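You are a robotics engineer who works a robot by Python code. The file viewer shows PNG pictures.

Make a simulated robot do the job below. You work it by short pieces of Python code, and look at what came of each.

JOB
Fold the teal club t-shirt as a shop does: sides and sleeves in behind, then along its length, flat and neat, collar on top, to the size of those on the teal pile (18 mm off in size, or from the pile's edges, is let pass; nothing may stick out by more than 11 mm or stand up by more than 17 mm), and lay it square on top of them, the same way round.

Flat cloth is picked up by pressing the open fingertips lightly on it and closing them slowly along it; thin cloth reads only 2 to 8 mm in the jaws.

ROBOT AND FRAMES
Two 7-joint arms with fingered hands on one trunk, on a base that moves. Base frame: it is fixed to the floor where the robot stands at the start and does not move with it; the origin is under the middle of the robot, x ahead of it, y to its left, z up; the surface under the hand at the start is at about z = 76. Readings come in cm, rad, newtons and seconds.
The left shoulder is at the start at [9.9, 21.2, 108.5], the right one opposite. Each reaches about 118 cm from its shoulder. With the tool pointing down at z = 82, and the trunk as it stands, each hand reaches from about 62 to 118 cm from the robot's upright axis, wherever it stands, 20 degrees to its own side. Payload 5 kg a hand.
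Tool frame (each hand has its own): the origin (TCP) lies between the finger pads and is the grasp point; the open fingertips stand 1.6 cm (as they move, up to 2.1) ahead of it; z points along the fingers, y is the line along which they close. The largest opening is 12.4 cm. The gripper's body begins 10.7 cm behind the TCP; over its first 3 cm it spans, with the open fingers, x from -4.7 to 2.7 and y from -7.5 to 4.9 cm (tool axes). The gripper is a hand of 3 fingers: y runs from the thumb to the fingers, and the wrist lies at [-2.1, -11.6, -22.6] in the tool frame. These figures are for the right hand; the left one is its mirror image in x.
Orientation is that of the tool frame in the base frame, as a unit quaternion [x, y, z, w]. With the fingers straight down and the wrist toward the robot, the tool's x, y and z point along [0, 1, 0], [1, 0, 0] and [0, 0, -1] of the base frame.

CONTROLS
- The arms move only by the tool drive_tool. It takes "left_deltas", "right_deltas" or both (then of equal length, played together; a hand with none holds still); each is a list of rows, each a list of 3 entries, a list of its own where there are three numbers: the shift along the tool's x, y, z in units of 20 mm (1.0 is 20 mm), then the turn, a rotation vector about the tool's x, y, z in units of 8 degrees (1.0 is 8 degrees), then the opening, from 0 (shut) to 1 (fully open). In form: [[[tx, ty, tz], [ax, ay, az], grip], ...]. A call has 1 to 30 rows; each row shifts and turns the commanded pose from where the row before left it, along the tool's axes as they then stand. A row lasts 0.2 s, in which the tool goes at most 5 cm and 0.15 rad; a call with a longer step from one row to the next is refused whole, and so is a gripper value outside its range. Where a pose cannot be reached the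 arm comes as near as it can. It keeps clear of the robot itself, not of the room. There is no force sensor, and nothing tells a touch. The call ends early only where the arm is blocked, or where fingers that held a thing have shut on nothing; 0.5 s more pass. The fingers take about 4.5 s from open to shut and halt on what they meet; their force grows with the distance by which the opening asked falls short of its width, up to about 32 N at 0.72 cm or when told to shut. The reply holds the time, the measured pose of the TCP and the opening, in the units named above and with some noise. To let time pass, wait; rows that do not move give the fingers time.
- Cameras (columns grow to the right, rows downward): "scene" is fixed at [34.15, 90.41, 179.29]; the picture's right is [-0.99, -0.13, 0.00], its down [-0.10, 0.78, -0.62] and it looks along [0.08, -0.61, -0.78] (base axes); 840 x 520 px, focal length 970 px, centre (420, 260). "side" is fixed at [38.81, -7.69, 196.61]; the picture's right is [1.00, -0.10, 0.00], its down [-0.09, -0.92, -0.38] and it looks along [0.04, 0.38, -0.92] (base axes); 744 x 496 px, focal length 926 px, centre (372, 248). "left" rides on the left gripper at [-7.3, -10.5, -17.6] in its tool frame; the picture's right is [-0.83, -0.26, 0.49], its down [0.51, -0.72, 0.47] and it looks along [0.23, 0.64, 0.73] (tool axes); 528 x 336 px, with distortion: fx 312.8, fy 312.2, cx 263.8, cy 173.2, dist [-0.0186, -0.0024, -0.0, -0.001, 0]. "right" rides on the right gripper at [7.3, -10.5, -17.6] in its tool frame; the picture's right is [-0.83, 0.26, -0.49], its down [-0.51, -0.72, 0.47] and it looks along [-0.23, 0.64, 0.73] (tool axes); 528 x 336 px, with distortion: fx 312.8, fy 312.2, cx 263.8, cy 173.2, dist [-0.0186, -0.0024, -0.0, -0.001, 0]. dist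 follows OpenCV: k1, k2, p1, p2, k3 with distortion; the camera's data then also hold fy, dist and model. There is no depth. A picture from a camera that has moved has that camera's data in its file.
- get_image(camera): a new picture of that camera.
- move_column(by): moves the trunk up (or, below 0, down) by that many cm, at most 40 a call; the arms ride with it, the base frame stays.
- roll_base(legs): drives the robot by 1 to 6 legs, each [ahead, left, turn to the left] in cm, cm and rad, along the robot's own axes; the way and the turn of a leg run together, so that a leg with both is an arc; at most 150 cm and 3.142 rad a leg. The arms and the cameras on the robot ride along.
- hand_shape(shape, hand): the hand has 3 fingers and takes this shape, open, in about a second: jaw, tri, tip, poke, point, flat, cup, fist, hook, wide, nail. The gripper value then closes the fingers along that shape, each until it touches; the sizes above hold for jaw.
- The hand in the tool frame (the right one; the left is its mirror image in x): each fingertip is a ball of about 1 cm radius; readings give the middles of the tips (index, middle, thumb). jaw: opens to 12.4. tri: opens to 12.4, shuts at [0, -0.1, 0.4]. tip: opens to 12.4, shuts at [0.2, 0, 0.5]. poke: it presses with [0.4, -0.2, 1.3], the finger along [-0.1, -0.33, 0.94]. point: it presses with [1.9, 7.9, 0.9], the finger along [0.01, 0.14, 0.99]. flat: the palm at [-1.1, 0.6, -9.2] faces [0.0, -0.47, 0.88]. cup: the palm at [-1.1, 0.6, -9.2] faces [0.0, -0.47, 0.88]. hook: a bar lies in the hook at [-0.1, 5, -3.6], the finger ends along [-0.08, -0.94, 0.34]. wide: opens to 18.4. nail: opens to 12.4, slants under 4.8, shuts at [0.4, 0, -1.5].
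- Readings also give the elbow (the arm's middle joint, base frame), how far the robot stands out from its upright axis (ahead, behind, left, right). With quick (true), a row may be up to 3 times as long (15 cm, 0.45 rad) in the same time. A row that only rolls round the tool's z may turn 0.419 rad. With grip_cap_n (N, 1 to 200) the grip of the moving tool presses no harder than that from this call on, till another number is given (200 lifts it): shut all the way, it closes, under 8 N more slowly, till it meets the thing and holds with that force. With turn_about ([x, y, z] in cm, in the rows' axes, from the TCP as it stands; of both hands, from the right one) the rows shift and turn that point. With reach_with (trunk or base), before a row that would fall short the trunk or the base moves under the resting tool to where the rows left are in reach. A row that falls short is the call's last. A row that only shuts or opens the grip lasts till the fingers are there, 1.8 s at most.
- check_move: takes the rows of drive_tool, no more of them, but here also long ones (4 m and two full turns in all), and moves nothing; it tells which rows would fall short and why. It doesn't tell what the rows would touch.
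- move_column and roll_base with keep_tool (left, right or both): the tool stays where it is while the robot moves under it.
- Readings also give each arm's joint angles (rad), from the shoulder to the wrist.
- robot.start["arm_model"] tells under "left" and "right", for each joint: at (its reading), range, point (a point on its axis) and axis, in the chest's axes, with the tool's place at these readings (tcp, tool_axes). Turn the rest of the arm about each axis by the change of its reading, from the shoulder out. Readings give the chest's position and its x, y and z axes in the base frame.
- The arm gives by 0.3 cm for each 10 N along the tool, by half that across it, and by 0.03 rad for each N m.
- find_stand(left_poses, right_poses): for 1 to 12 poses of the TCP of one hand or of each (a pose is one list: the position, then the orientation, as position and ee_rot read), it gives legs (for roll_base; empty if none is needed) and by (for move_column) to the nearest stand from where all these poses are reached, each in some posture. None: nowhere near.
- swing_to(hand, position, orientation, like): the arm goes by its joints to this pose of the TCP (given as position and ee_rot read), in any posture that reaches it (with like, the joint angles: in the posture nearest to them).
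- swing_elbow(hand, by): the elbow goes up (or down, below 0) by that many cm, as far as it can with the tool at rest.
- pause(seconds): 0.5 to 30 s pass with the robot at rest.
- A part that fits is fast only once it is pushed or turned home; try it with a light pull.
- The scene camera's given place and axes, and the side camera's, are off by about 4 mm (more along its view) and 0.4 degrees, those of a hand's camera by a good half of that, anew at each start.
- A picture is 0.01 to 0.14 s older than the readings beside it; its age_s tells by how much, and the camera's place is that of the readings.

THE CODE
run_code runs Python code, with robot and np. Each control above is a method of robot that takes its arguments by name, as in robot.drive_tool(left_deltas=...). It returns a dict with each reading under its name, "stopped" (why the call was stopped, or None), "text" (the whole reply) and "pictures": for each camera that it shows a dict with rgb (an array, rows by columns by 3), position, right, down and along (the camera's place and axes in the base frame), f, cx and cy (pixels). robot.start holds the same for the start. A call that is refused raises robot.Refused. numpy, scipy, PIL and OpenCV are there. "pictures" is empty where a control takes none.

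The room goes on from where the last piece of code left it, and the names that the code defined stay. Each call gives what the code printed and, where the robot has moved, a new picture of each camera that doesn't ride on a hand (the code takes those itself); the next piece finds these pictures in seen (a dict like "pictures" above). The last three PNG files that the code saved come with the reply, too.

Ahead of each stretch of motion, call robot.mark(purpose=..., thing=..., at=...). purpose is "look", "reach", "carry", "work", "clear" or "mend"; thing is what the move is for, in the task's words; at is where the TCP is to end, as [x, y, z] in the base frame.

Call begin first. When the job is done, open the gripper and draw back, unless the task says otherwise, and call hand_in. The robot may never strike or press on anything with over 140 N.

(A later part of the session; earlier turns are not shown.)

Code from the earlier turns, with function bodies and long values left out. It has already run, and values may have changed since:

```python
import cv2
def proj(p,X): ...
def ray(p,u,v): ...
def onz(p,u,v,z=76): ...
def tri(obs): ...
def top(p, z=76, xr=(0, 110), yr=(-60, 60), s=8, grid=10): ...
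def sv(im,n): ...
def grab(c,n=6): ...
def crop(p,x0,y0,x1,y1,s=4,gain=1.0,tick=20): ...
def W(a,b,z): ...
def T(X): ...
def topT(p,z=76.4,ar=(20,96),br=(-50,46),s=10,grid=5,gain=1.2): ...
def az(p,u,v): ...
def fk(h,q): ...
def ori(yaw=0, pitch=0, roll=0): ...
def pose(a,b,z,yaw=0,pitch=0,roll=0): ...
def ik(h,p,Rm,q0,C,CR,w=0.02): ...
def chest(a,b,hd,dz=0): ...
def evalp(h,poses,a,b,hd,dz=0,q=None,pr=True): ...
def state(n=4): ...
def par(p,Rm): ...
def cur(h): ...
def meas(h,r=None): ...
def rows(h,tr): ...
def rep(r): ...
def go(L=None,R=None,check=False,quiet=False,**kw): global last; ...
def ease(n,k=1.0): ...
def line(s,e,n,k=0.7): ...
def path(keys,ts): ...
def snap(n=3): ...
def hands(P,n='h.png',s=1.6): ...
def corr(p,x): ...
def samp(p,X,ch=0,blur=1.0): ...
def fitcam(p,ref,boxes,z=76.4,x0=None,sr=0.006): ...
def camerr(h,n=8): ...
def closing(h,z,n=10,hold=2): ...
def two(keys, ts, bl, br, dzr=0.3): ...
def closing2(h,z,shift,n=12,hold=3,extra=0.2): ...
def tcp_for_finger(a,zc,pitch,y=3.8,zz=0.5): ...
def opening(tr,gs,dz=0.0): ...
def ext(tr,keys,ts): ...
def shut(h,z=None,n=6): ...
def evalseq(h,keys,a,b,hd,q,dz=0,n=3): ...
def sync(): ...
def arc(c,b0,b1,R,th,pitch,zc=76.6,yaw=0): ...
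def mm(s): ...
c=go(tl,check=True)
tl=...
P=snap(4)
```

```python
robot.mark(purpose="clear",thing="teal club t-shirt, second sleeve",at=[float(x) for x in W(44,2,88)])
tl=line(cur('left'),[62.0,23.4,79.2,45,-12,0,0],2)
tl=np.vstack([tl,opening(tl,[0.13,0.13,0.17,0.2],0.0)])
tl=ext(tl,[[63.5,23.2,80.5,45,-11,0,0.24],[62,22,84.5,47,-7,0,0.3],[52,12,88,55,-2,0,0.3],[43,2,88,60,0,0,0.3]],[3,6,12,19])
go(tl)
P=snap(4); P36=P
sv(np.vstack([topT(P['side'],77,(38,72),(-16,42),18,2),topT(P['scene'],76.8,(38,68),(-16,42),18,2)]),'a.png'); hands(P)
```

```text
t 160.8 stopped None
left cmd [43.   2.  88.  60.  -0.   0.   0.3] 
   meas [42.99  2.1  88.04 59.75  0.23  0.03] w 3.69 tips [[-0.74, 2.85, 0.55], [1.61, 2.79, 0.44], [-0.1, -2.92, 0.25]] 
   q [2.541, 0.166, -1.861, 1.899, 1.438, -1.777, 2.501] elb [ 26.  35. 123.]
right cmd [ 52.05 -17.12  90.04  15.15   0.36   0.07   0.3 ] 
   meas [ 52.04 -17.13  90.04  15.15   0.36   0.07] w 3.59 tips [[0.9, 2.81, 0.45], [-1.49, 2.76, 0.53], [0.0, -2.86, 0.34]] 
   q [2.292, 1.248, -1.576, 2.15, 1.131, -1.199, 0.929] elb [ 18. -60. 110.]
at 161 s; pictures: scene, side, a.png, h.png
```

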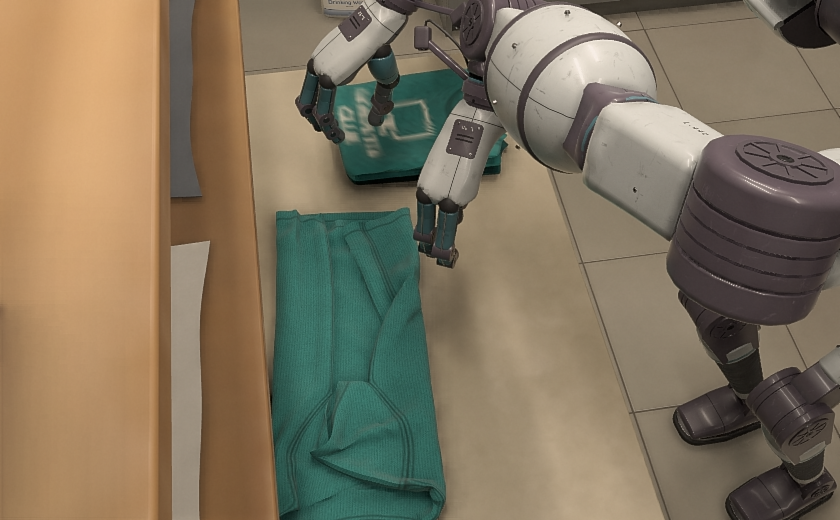

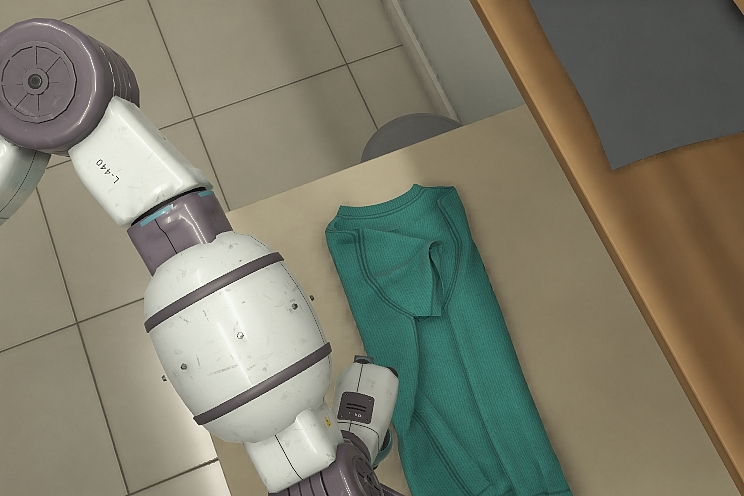

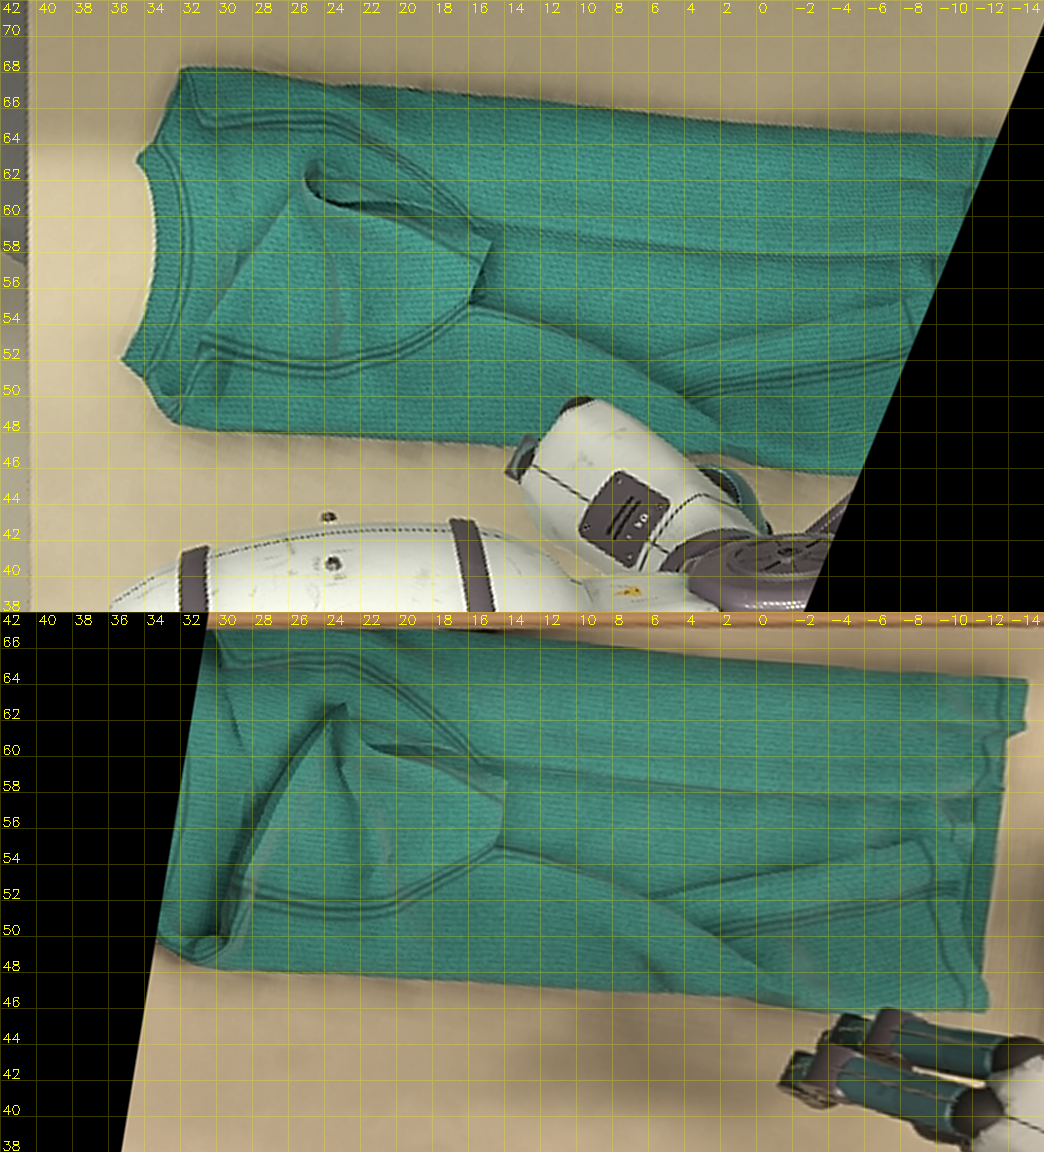

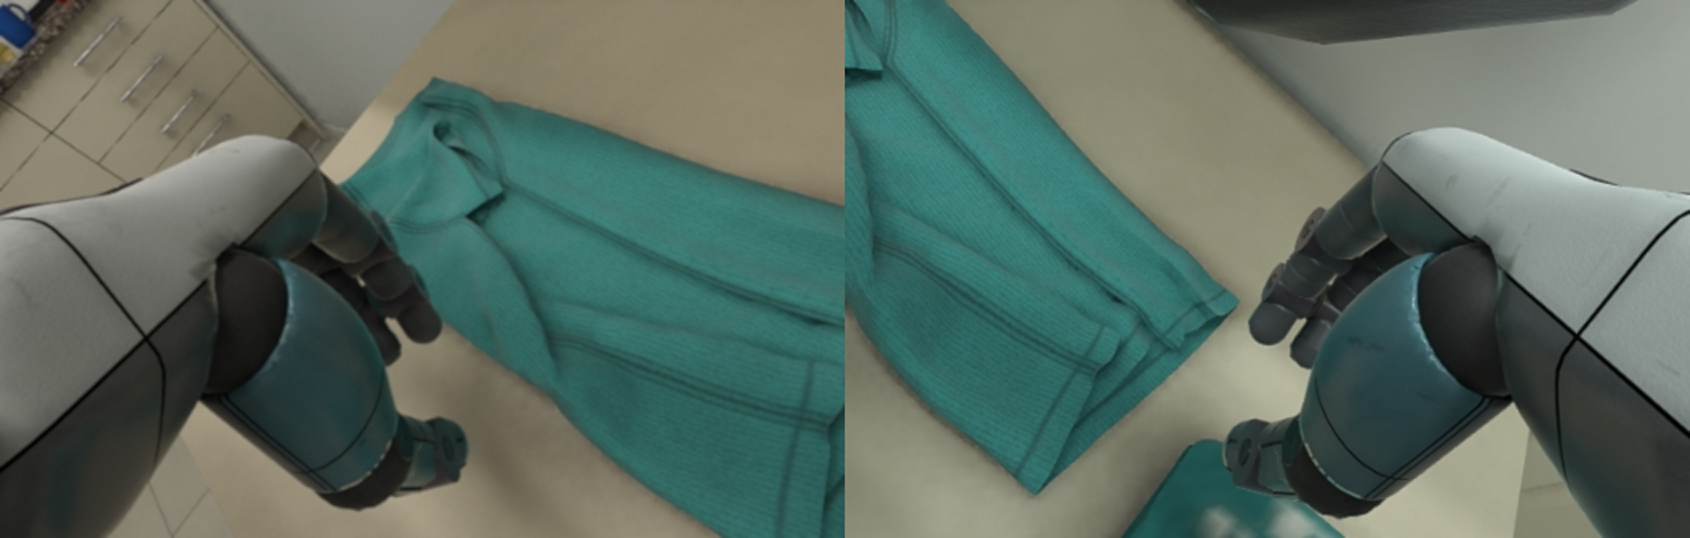

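```python
robot.mark(purpose="mend",thing="teal club t-shirt: stroke the side flap flat",at=[float(x) for x in W(50,-11,78.5)])
def tcp_tip(a,b,zc,yaw,pitch,tip=(0.45,2.82,0.5)):
    d=T(ori(yaw,pitch,0)@np.array(tip)); return [a-d[0],b-d[1],zc-d[2],yaw,pitch,0,0.3]
k0=tcp_tip(52.6,-3.5,77.5,70,-8); k1=tcp_tip(51.2,-8.0,77.5,70,-8)
up=list(k0); up[2]+=3.2; up[0]-=0.3; up[1]+=0.6
tl=path([cur('left'),up,k0],[0,8,12]); tl=np.vstack([tl,line(k0,k1,9)])
# right hand turns toward the far hem corner, keeping clear
tr_=line(cur('right'),[67,-17,87,85,0,0,0.33],len(tl))
c=go(tl,tr_,check=True)
if 'every row' in c['text']:
    go(tl,tr_)
    P=snap(4); P37=P
    sv(np.vstack([topT(P['side'],77,(38,72),(-16,42),18,2),topT(P['scene'],76.8,(38,68),(-16,42),18,2)]),'a.png'); hands(P)
```

```text
left hand would fall short: row 1, 2, 3, 5 (row 1: the arm would meet the other arm; short by 0.5 cm and 0.0 rad; the last pose is in reach with the trunk moved by -15.0 cm; with reach_with the robot looks for a place from which the rows are in reach)
left fingertips at the last pose, as now bent (base frame): [[52.5, 7.1, 77.4], [50.1, 7.2, 77.4], [51.4, 1.5, 78.4]]
right fingertips at the last pose, as now bent (base frame): [[67.6, 5.5, 86.5], [69.9, 6.0, 86.5], [69.6, 0.1, 86.7]]
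at 161 s; pictures: scene, side
```

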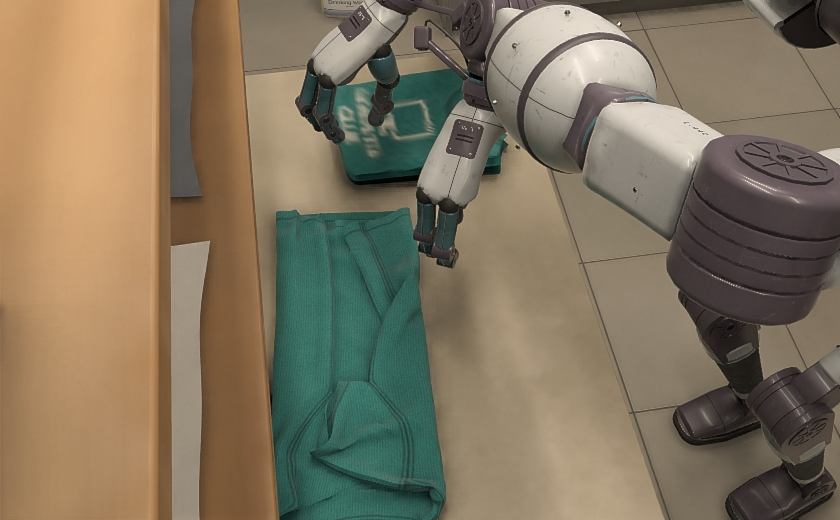

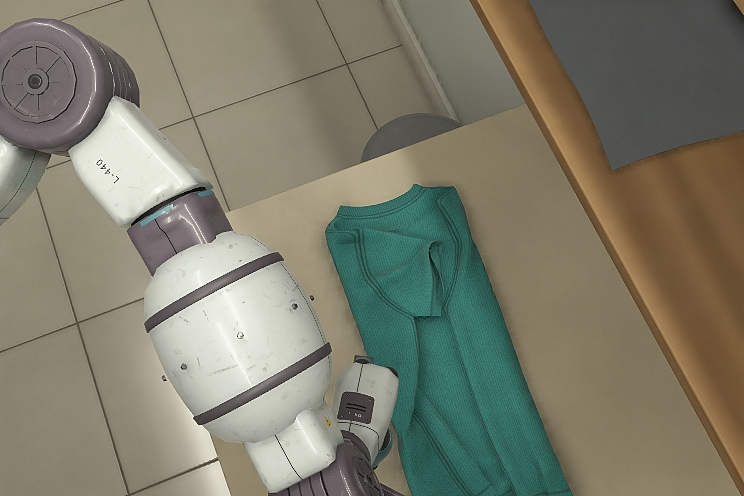

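```python
tl2=np.vstack([np.tile(cur('left'),(5,1)),tl])
tr2=path([cur('right'),[60,-21,89.5,38,0,0,0.33],[67,-20,88,75,0,0,0.33],[68,-17,87,92,0,0,0.33]],[0,6,14,len(tl2)])
c=go(tl2,tr2,check=True)
# later poses (checked from here as long rows)
for phi in (17,24):
    Ls=[tl2[-1],[47.7,-11,80,86-phi,1,0,.3],[47.7,-11,77.5,86-phi,1,0,.3],[49,10,91,86-phi,0,0,0],[50.6,30.5,81,86-phi,-15,0,0],[49.3,12,77.5,86-phi,1,0,0]]
    Rs=[tr2[-1],[62.5,-12,80,86+phi,1,0,.3],[62.5,-12,77.5,86+phi,1,0,.3],[63.8,9,91,86+phi,0,0,0],[65.4,29.5,81,86+phi,-15,0,0],[64.3,11,77.5,86+phi,1,0,0]]
    print(phi); go(np.vstack([tl2[[4,10,16]],Ls]),np.vstack([tr2[[4,10,16]],Rs]),check=True)
```

```text
every row is in reach
left fingertips at the last pose, as now bent (base frame): [[52.5, 7.1, 77.4], [50.1, 7.2, 77.4], [51.4, 1.5, 78.4]]
right fingertips at the last pose, as now bent (base frame): [[68.2, 5.6, 86.5], [70.5, 6.4, 86.5], [70.9, 0.5, 86.7]]
17
every row is in reach
left fingertips at the last pose, as now bent (base frame): [[44.8, 28.5, 77.1], [42.4, 28.7, 77.1], [43.5, 22.9, 77.1]]
right fingertips at the last pose, as now bent (base frame): [[56.2, 31.0, 77.0], [58.3, 32.2, 77.0], [59.8, 26.5, 77.1]]
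24
every row is in reach
left fingertips at the last pose, as now bent (base frame): [[45.1, 28.4, 77.1], [42.7, 28.8, 77.1], [43.2, 22.9, 77.1]]
right fingertips at the last pose, as now bent (base frame): [[56.0, 30.7, 77.0], [57.9, 32.1, 77.0], [60.1, 26.7, 77.1]]
at 161 s; pictures: scene, side
```

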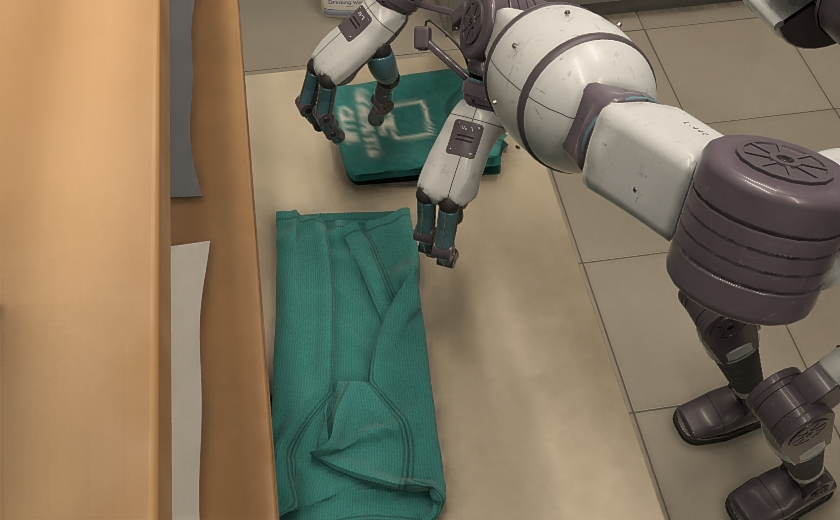

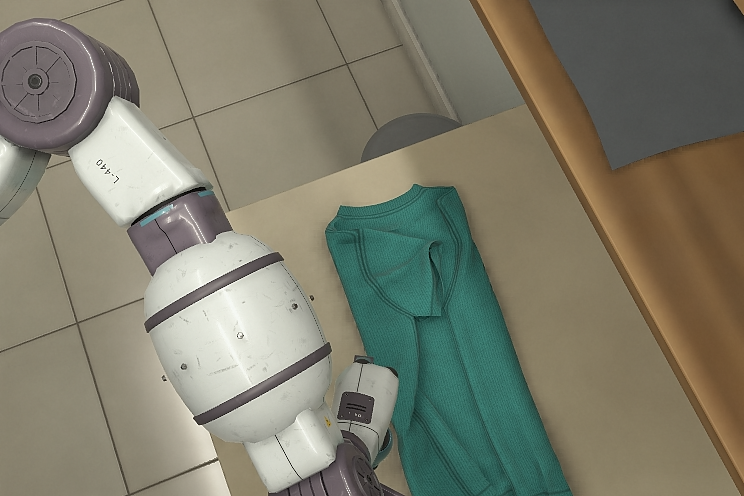

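```python
go(tl2,tr2)
P=snap(4); P37=P
sv(np.vstack([topT(P['side'],77,(38,72),(-16,42),18,2),topT(P['scene'],76.8,(38,68),(-16,42),18,2)]),'a.png'); hands(P)
```

```text
t 166.3 stopped None
left cmd [ 50.69 -10.71  78.39  70.    -8.     0.     0.3 ] 
   meas [ 50.72 -10.61  78.3   70.1   -7.81   0.24] w 3.69 tips [[-0.83, 2.89, 0.57], [1.61, 2.79, 0.44], [-0.1, -2.92, 0.25]] 
   q [2.21, -0.08, -1.714, 1.424, 1.302, -1.847, 2.498] elb [ 31.  23. 108.]
right cmd [ 68.   -17.    87.    92.    -0.     0.     0.33] 
   meas [ 67.97 -16.99  87.    92.19   0.13   0.09] w 4.03 tips [[0.91, 2.99, 0.5], [-1.48, 3.07, 0.45], [-0.1, -3.1, 0.3]] 
   q [2.133, 0.885, -1.426, 1.22, 2.075, -1.337, -1.122] elb [ 31. -48. 107.]
at 167 s; pictures: scene, side, a.png, h.png
```

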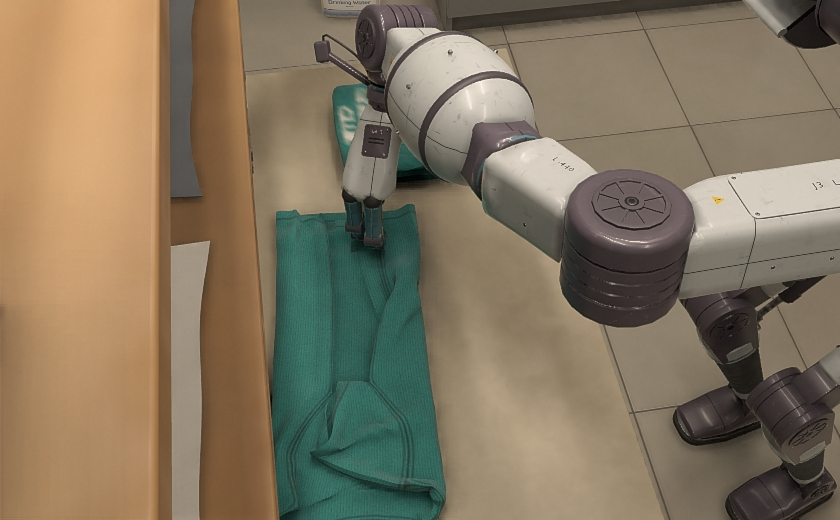

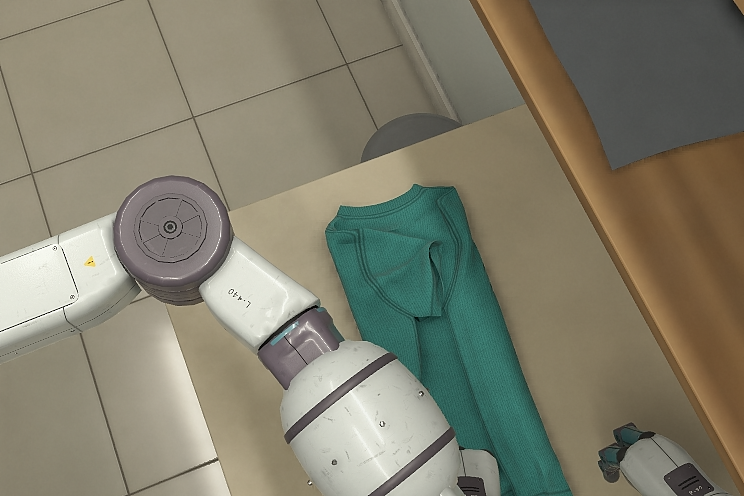

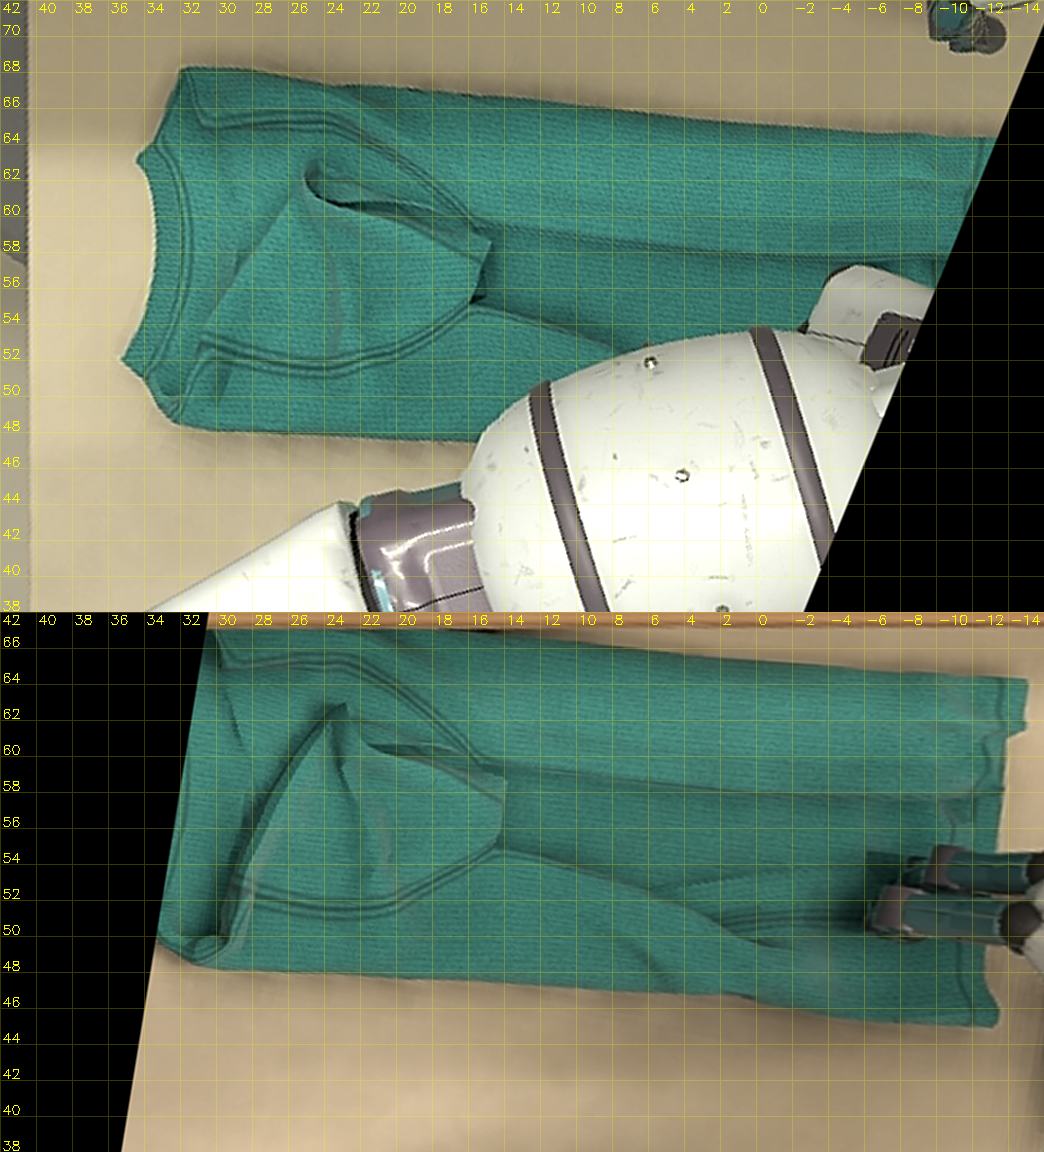

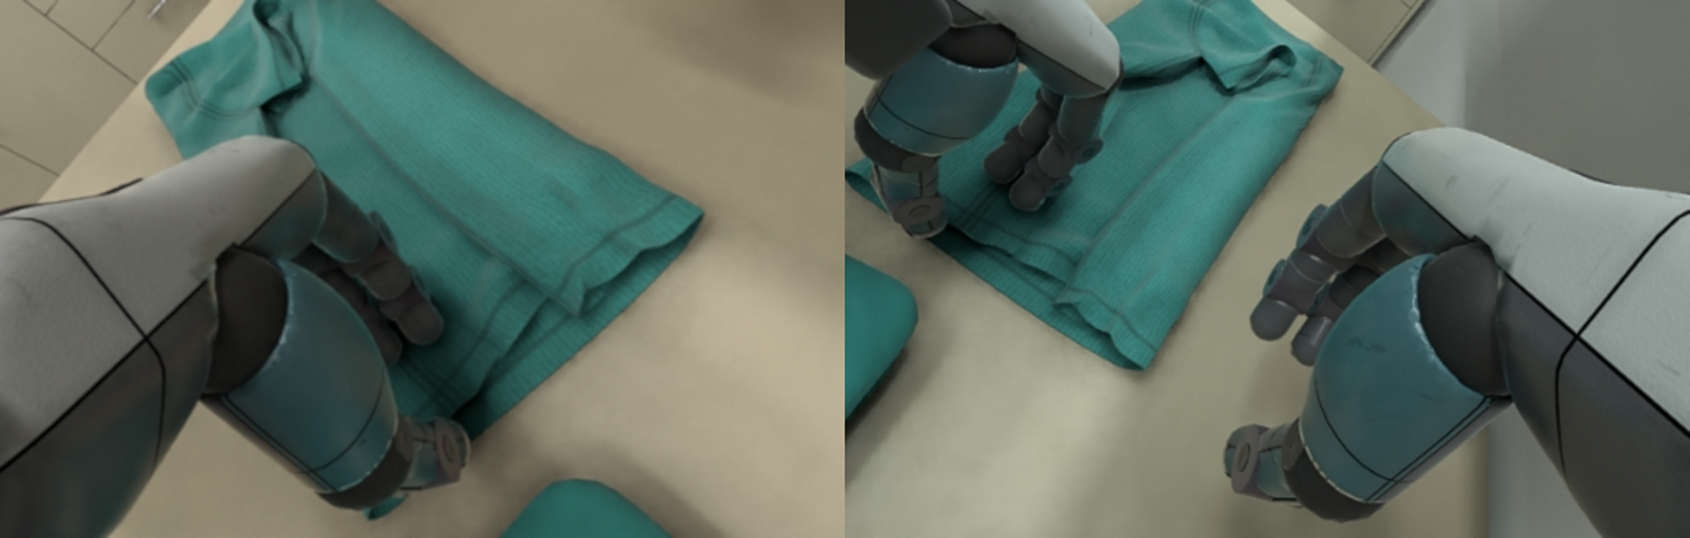

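```python
P=snap(6); P37=P
sv(np.hstack([topT(P['left'],76.3,(42,68),(-18,0),30,2,1.5),topT(P['right'],76.6,(42,68),(-18,0),30,2,1.5)]),'a.png')
sv(np.hstack([crop(P['left'],270,100,460,290,4,1.6),crop(P['right'],30,90,220,280,4,1.6)]),'b.png')
```

```text
at 167 s; pictures: a.png, b.png
```

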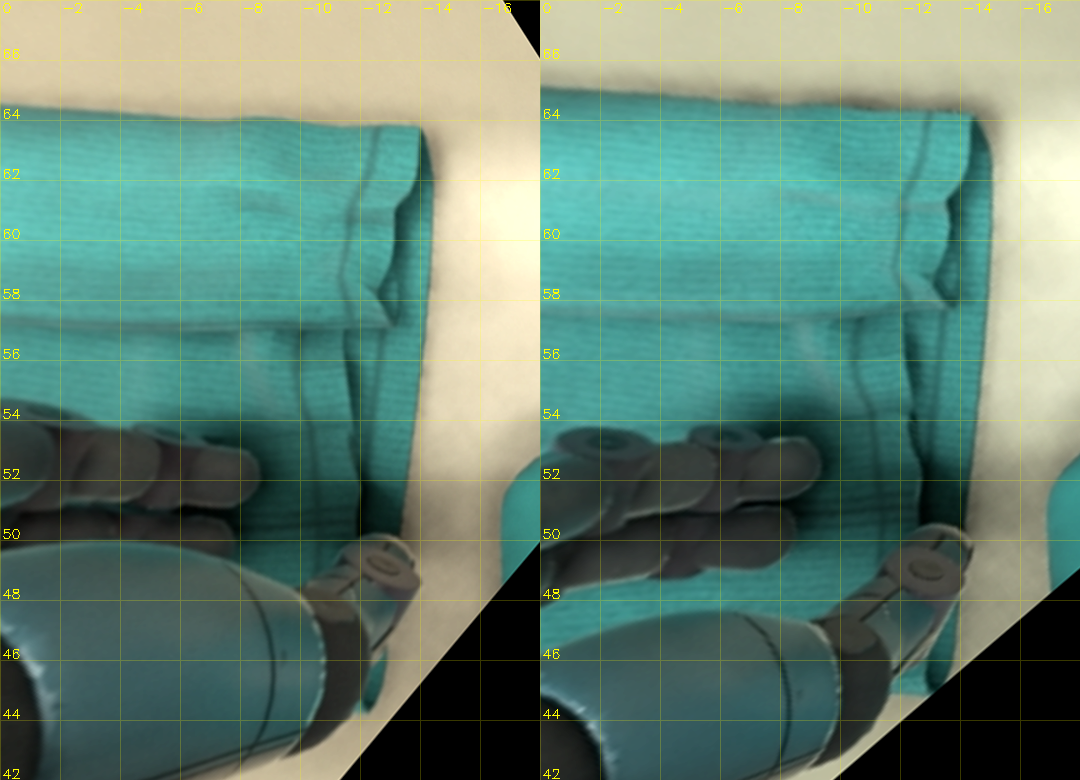

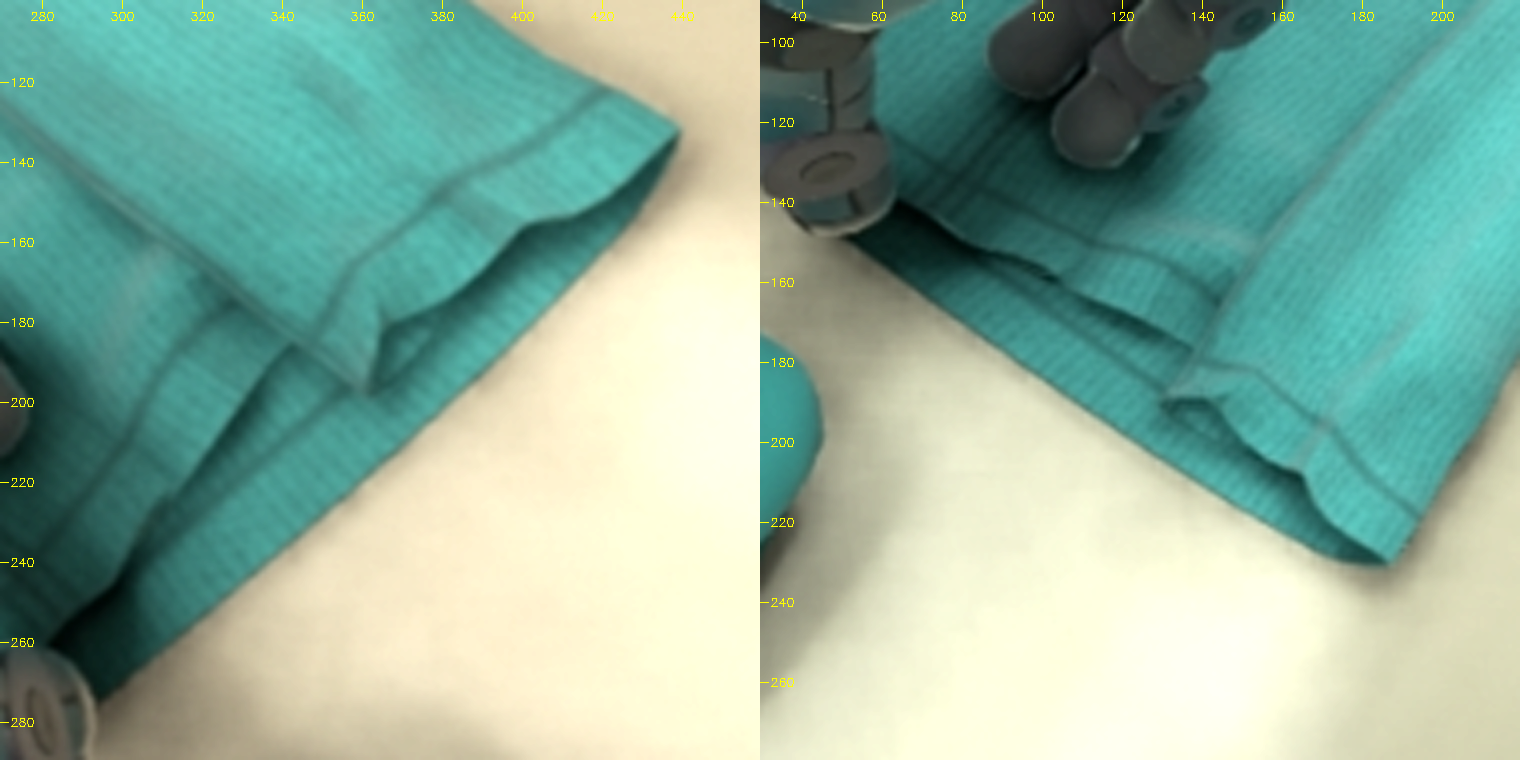

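```python
robot.mark(purpose="reach",thing="teal club t-shirt: hem corners",at=[float(x) for x in W(61.3,-12.55,77.5)])
GL,GR=0.34,0.42
tl=path([cur('left'),[49.8,-10.8,80.8,68,-4,0,GL],[46.9,-11.2,80.5,65,1,0,GL],[46.7,-11.2,77.12,64.6,1,0,GL]],[0,3,8,14])
tr_=path([cur('right'),[66.5,-15.5,85.5,96,0,0,GR],[61.9,-12.8,81.5,104,1,0,GR],[61.3,-12.55,77.42,104.6,1,0,GR]],[0,3,9,14])
c=go(tl,tr_,check=True)
if 'every row' in c['text']:
    go(tl,tr_)
    P=snap(4); P38=P; hands(P,s=1.7)
```

```text
every row is in reach
left fingertips at the last pose, as now bent (base frame): [[49.1, 5.5, 76.6], [46.7, 5.8, 76.6], [47.5, -0.1, 76.7]]
right fingertips at the last pose, as now bent (base frame): [[59.9, 7.7, 76.9], [62.0, 8.9, 76.9], [64.0, 3.0, 77.0]]
t 169.8 stopped None
left cmd [ 46.7  -11.2   77.12  64.6    1.     0.     0.34] 
   meas [ 46.72 -11.05  77.44  64.46   1.48   0.23] w 4.14 tips [[-0.78, 2.95, 0.55], [1.6, 2.9, 0.44], [0.06, -3.17, 0.35]] 
   q [2.194, -0.117, -1.747, 1.532, 1.199, -1.96, 2.529] elb [ 31.  21. 107.]
right cmd [ 61.3  -12.55  77.42 104.6    1.    -0.     0.42] 
   meas [ 61.2  -12.46  77.6  104.73   0.83   0.  ] w 5.13 tips [[0.99, 3.55, 0.51], [-1.44, 3.5, 0.49], [0.01, -3.69, 0.26]] 
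   q [2.018, 0.899, -1.459, 1.381, 2.091, -1.267, -1.26] elb [ 30. -49. 103.]
at 170 s; pictures: scene, side, h.png
```

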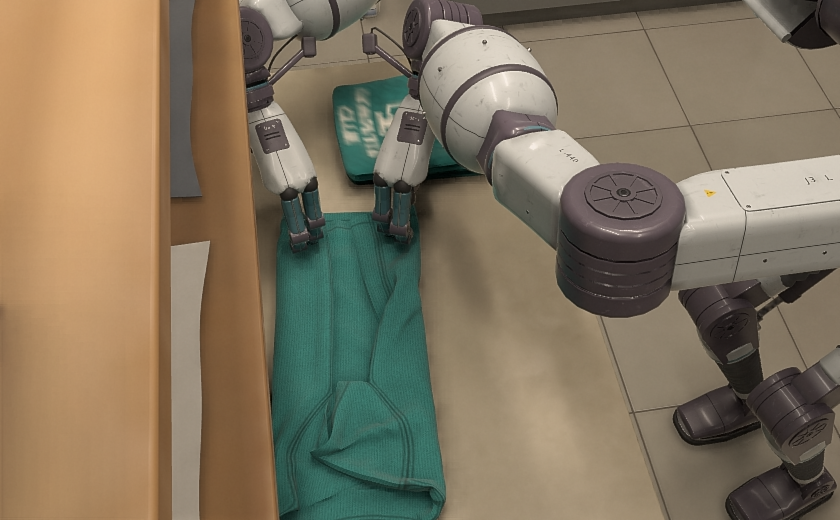

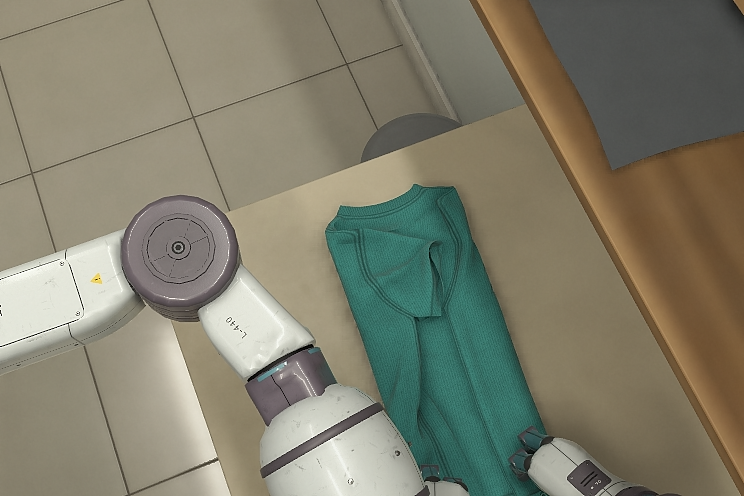

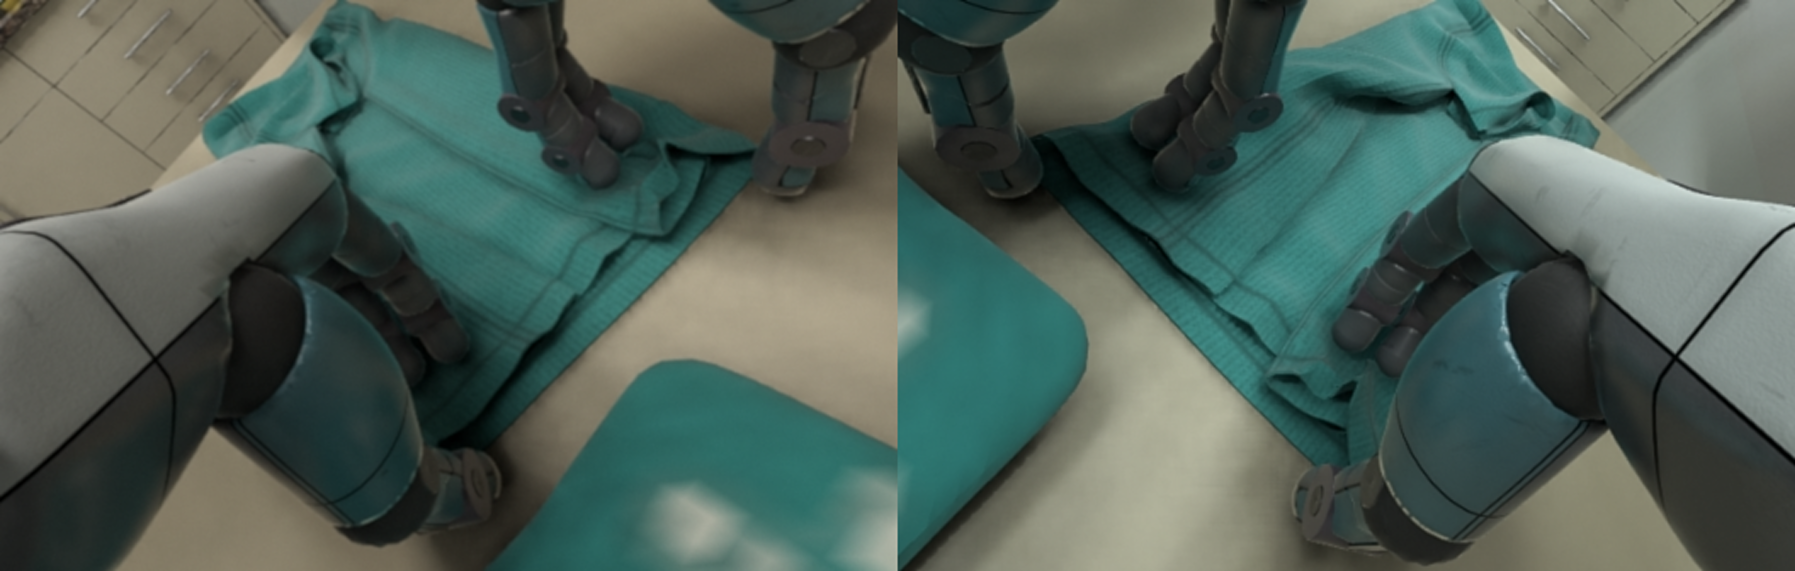

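```python
robot.mark(purpose="work",thing="teal club t-shirt: fold along its length, hem to the shoulders",at=[float(x) for x in W(65,29,80)])
tl=shut('left',77.17,7); tr_=shut('right',77.33,7)
go(tl,tr_)
P39=snap(3)
go(line(cur('left'),[46.5,-10.6,83.3,64.6,-4,0,0],7),line(cur('right'),[61.5,-11.9,83.5,104.6,-4,0,0],7))
P=snap(4); P40=P
sv(np.vstack([cv2.resize(np.hstack([Q['left']['rgb'],Q['right']['rgb']]),None,fx=1.6,fy=1.6,interpolation=cv2.INTER_CUBIC) for Q in (P39,P)]),'h.png')
```

```text
t 172.6 stopped None
left cmd [ 46.7  -11.2   77.17  64.6    1.     0.     0.  ] 
   meas [ 46.68 -11.02  77.43  64.47   1.25   0.21] w 0.63 tips [[-1.04, 1.19, 0.49], [1.59, 0.75, 0.22], [-0.32, -0.71, 0.11]] 
   q [2.194, -0.115, -1.745, 1.534, 1.201, -1.96, 2.529] elb [ 31.  22. 107.]
right cmd [ 61.3  -12.55  77.33 104.6    1.     0.     0.  ] 
   meas [ 61.25 -12.49  77.51 104.74   1.02  -0.17] w 0.78 tips [[1.09, 1.24, 0.6], [-1.53, 0.97, 0.21], [0.24, -0.39, 0.02]] 
   q [2.014, 0.901, -1.457, 1.381, 2.091, -1.267, -1.262] elb [ 30. -49. 103.]
t 174.8 stopped None
left cmd [ 46.5 -10.6  83.3  64.6  -4.   -0.    0. ] 
   meas [ 46.52 -10.53  83.25  64.7   -3.68   0.07] w 0.0 tips [[-0.61, 1.07, 0.53], [1.6, 0.96, 0.53], [0.65, -0.44, 0.05]] 
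   q [2.229, -0.058, -1.641, 1.58, 1.264, -1.981, 2.499] elb [ 31.  24. 109.]
right cmd [ 61.5 -11.9  83.5 104.6  -4.    0.    0. ] 
   meas [ 61.41 -11.92  83.49 104.51  -3.92   0.02] w 0.09 tips [[1.32, 0.6, 0.39], [-1.52, 1.34, 0.44], [-0.35, -0.24, 0.02]] 
   q [2.115, 0.885, -1.471, 1.414, 2.033, -1.337, -1.15] elb [ 31. -48. 106.]
at 175 s; pictures: scene, side, h.png
```

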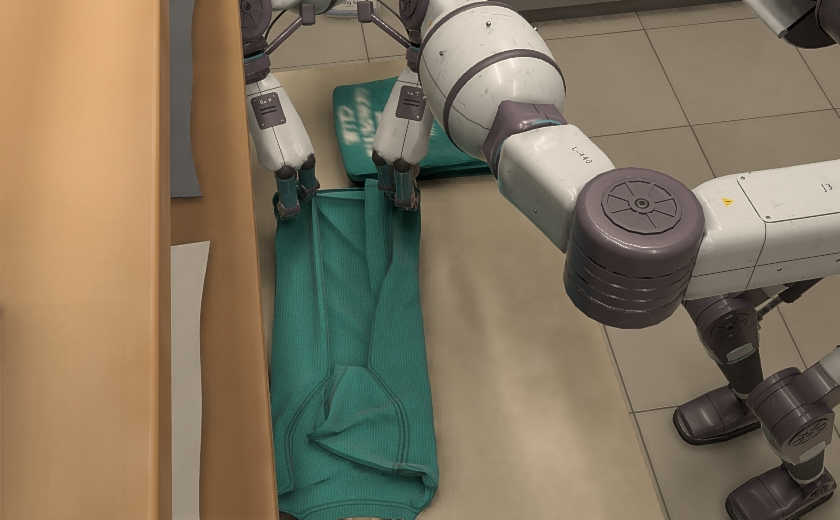

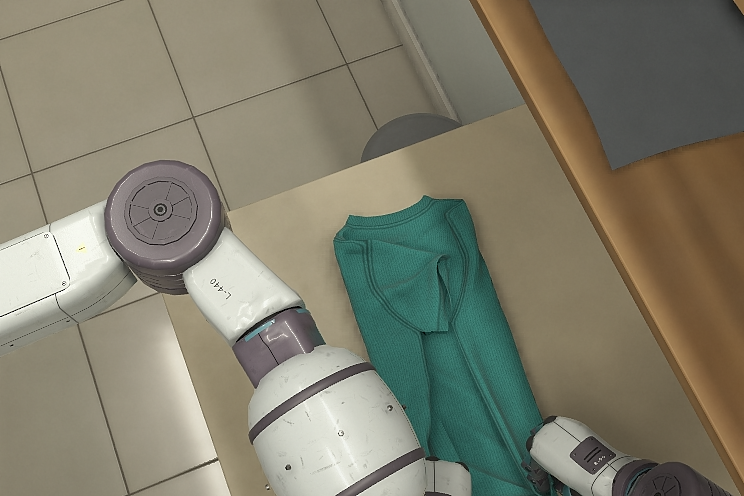

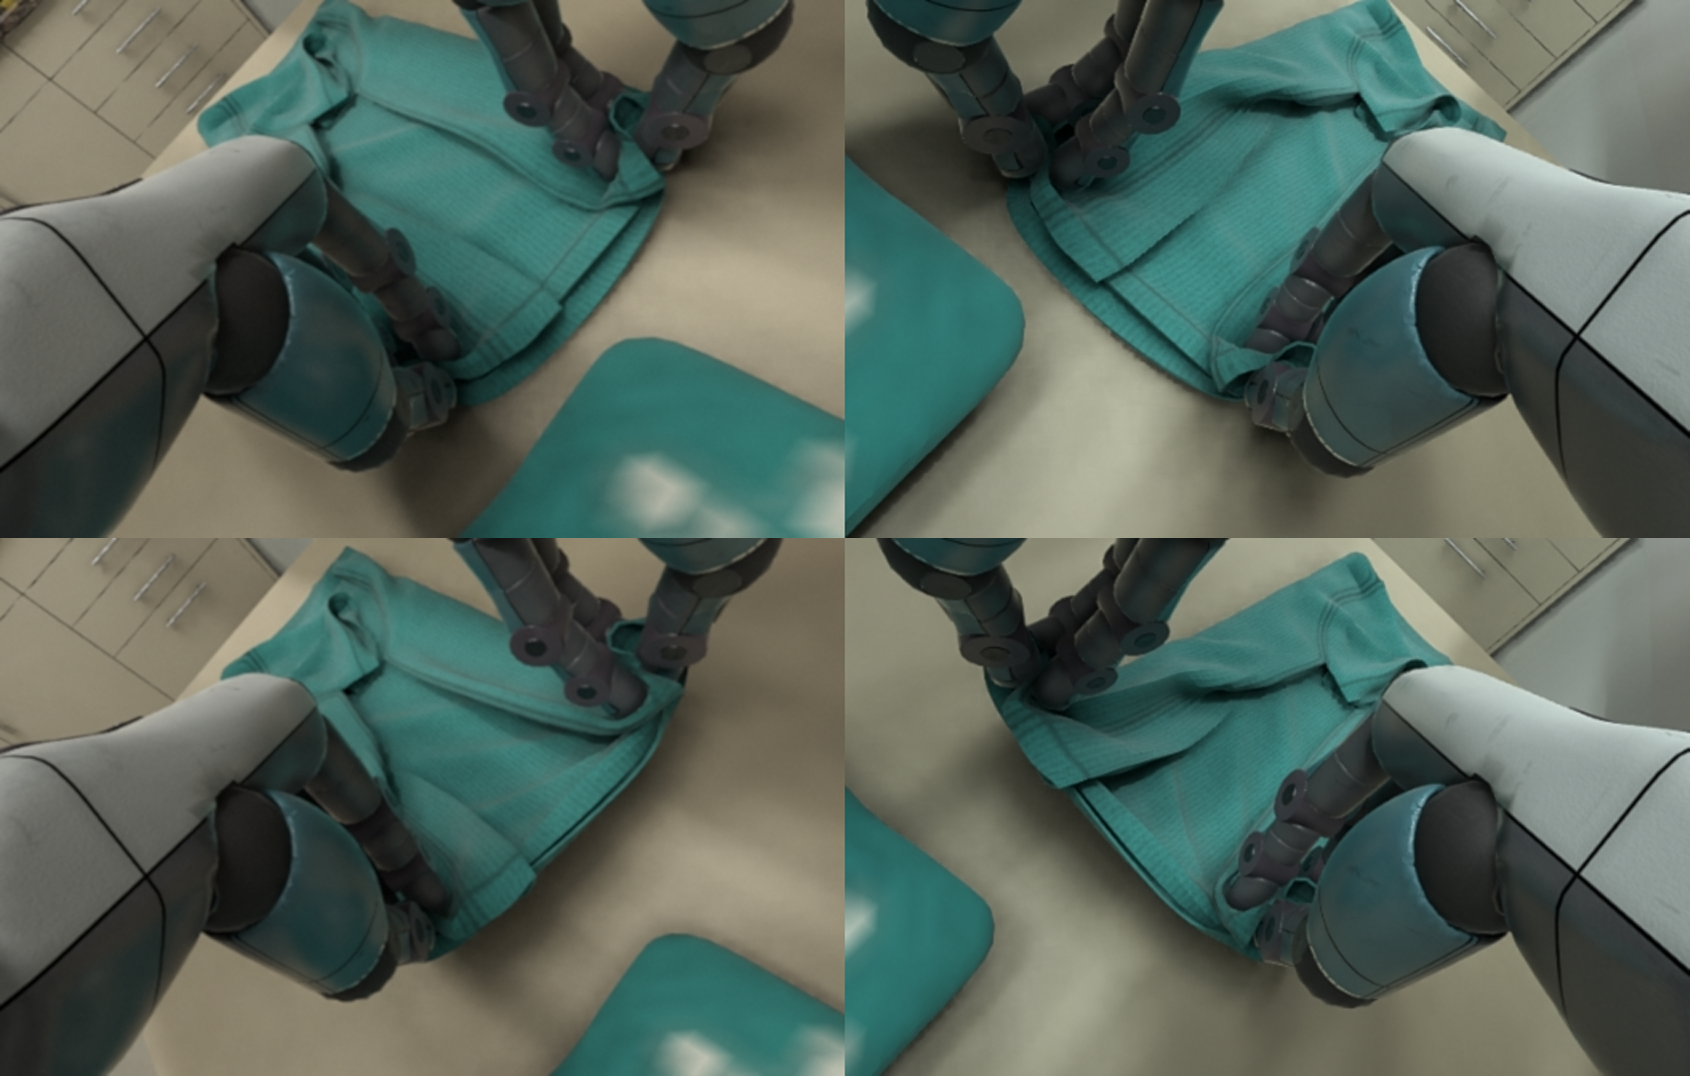

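```python
sv(topT(P40['side'],76.6,(42,72),(4,40),28,1),'a.png')
for nm,u,v in [('collar near',348.5,215),('collar far',424,195.5),('sh far',463,199.5),('sh near',333,239)]:
    print(nm,T(onz(P40['side'],u,v,76.7)).round(1))
```

```text
collar near [52.6 33.5 76.7]
collar far [63.8 32.3 76.7]
sh far [68.7 29.6 76.7]
sh near [49.2 30.9 76.7]
at 175 s; pictures: a.png
```

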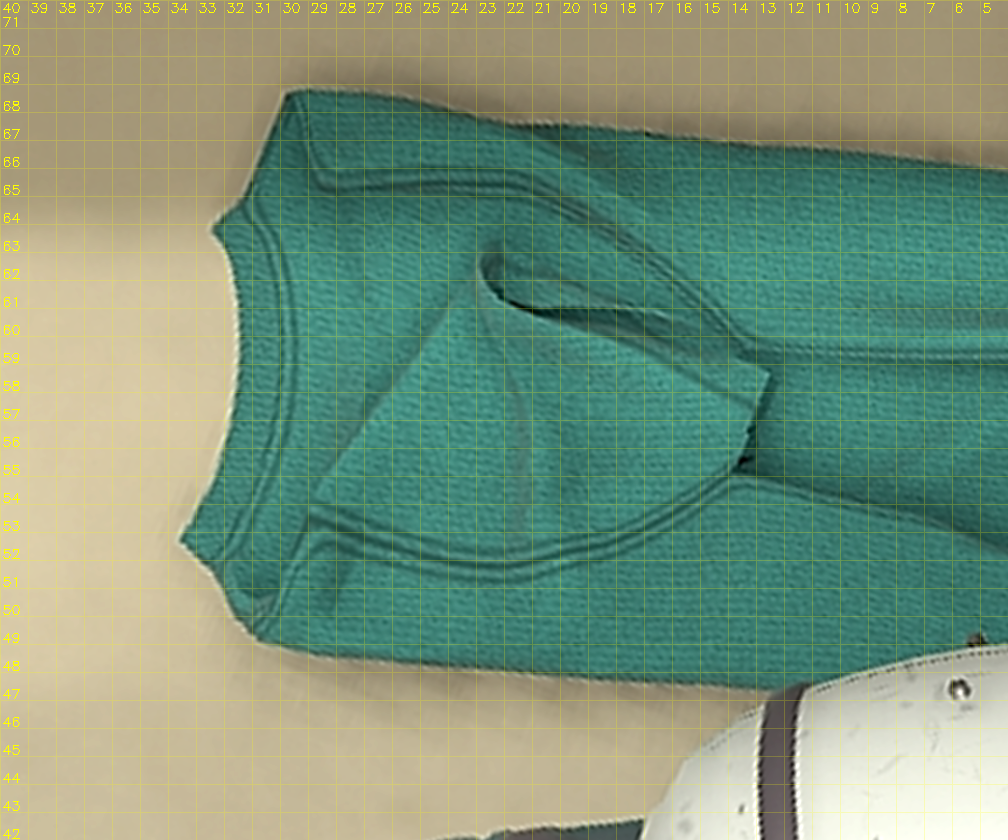

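```python
def axisL(f): return np.array([46.65,-10.6])+(np.array([51.15,28.3])-np.array([46.65,-10.6]))*f
def axisR(f): return np.array([61.3,-11.9])+(np.array([65.5,26.5])-np.array([61.3,-11.9]))*f
prof=[(0.10,88.3,-6),(0.27,92.3,-7),(0.48,93.5,-9),(0.70,91.0,-12),(0.88,85.3,-16),(0.965,81.3,-18)]
ts=[0,4,9,14,19,24,28]
tl=path([cur('left')]+[[*axisL(f),z,64.6,p,0,0] for f,z,p in prof],ts)
tr_=path([cur('right')]+[[*axisR(f),z+0.2,104.6,p,0,0] for f,z,p in prof],ts)
c=go(tl,tr_,check=True)
if 'every row' in c['text']:
    go(tl,tr_)
    P=snap(4); P41=P; hands(P)
    sv(np.vstack([topT(P['side'],78,(42,72),(0,42),20,2),topT(P['scene'],78,(42,68),(0,42),20,2)]),'a.png')
```

```text
every row is in reach
left fingertips at the last pose, as now bent (base frame): [[41.8, 41.3, 80.6], [39.6, 41.6, 80.6], [40.4, 40.2, 81.4]]
right fingertips at the last pose, as now bent (base frame): [[54.0, 42.6, 80.9], [56.1, 44.6, 80.6], [55.8, 42.8, 81.5]]
t 181.8 stopped None
left cmd [ 50.99  26.94  81.3   64.6  -18.     0.     0.  ] 
   meas [ 51.05  27.1   81.41  64.62 -17.78   0.15] w 0.0 tips [[-0.61, 1.07, 0.53], [1.6, 0.96, 0.53], [0.65, -0.44, 0.05]] 
   q [2.363, 0.656, -1.826, 1.744, 1.363, -1.538, 2.016] elb [ 16.  55. 114.]
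right cmd [ 65.35  25.16  81.5  104.6  -18.     0.     0.  ] 
   meas [ 65.33  25.2   81.47 104.51 -17.77  -0.3 ] w 0.09 tips [[1.32, 0.6, 0.39], [-1.52, 1.34, 0.44], [-0.35, -0.24, 0.02]] 
   q [2.192, 0.077, -1.599, 0.78, 1.85, -1.339, -0.951] elb [ 38. -11. 108.]
at 182 s; pictures: scene, side, h.png, a.png
```

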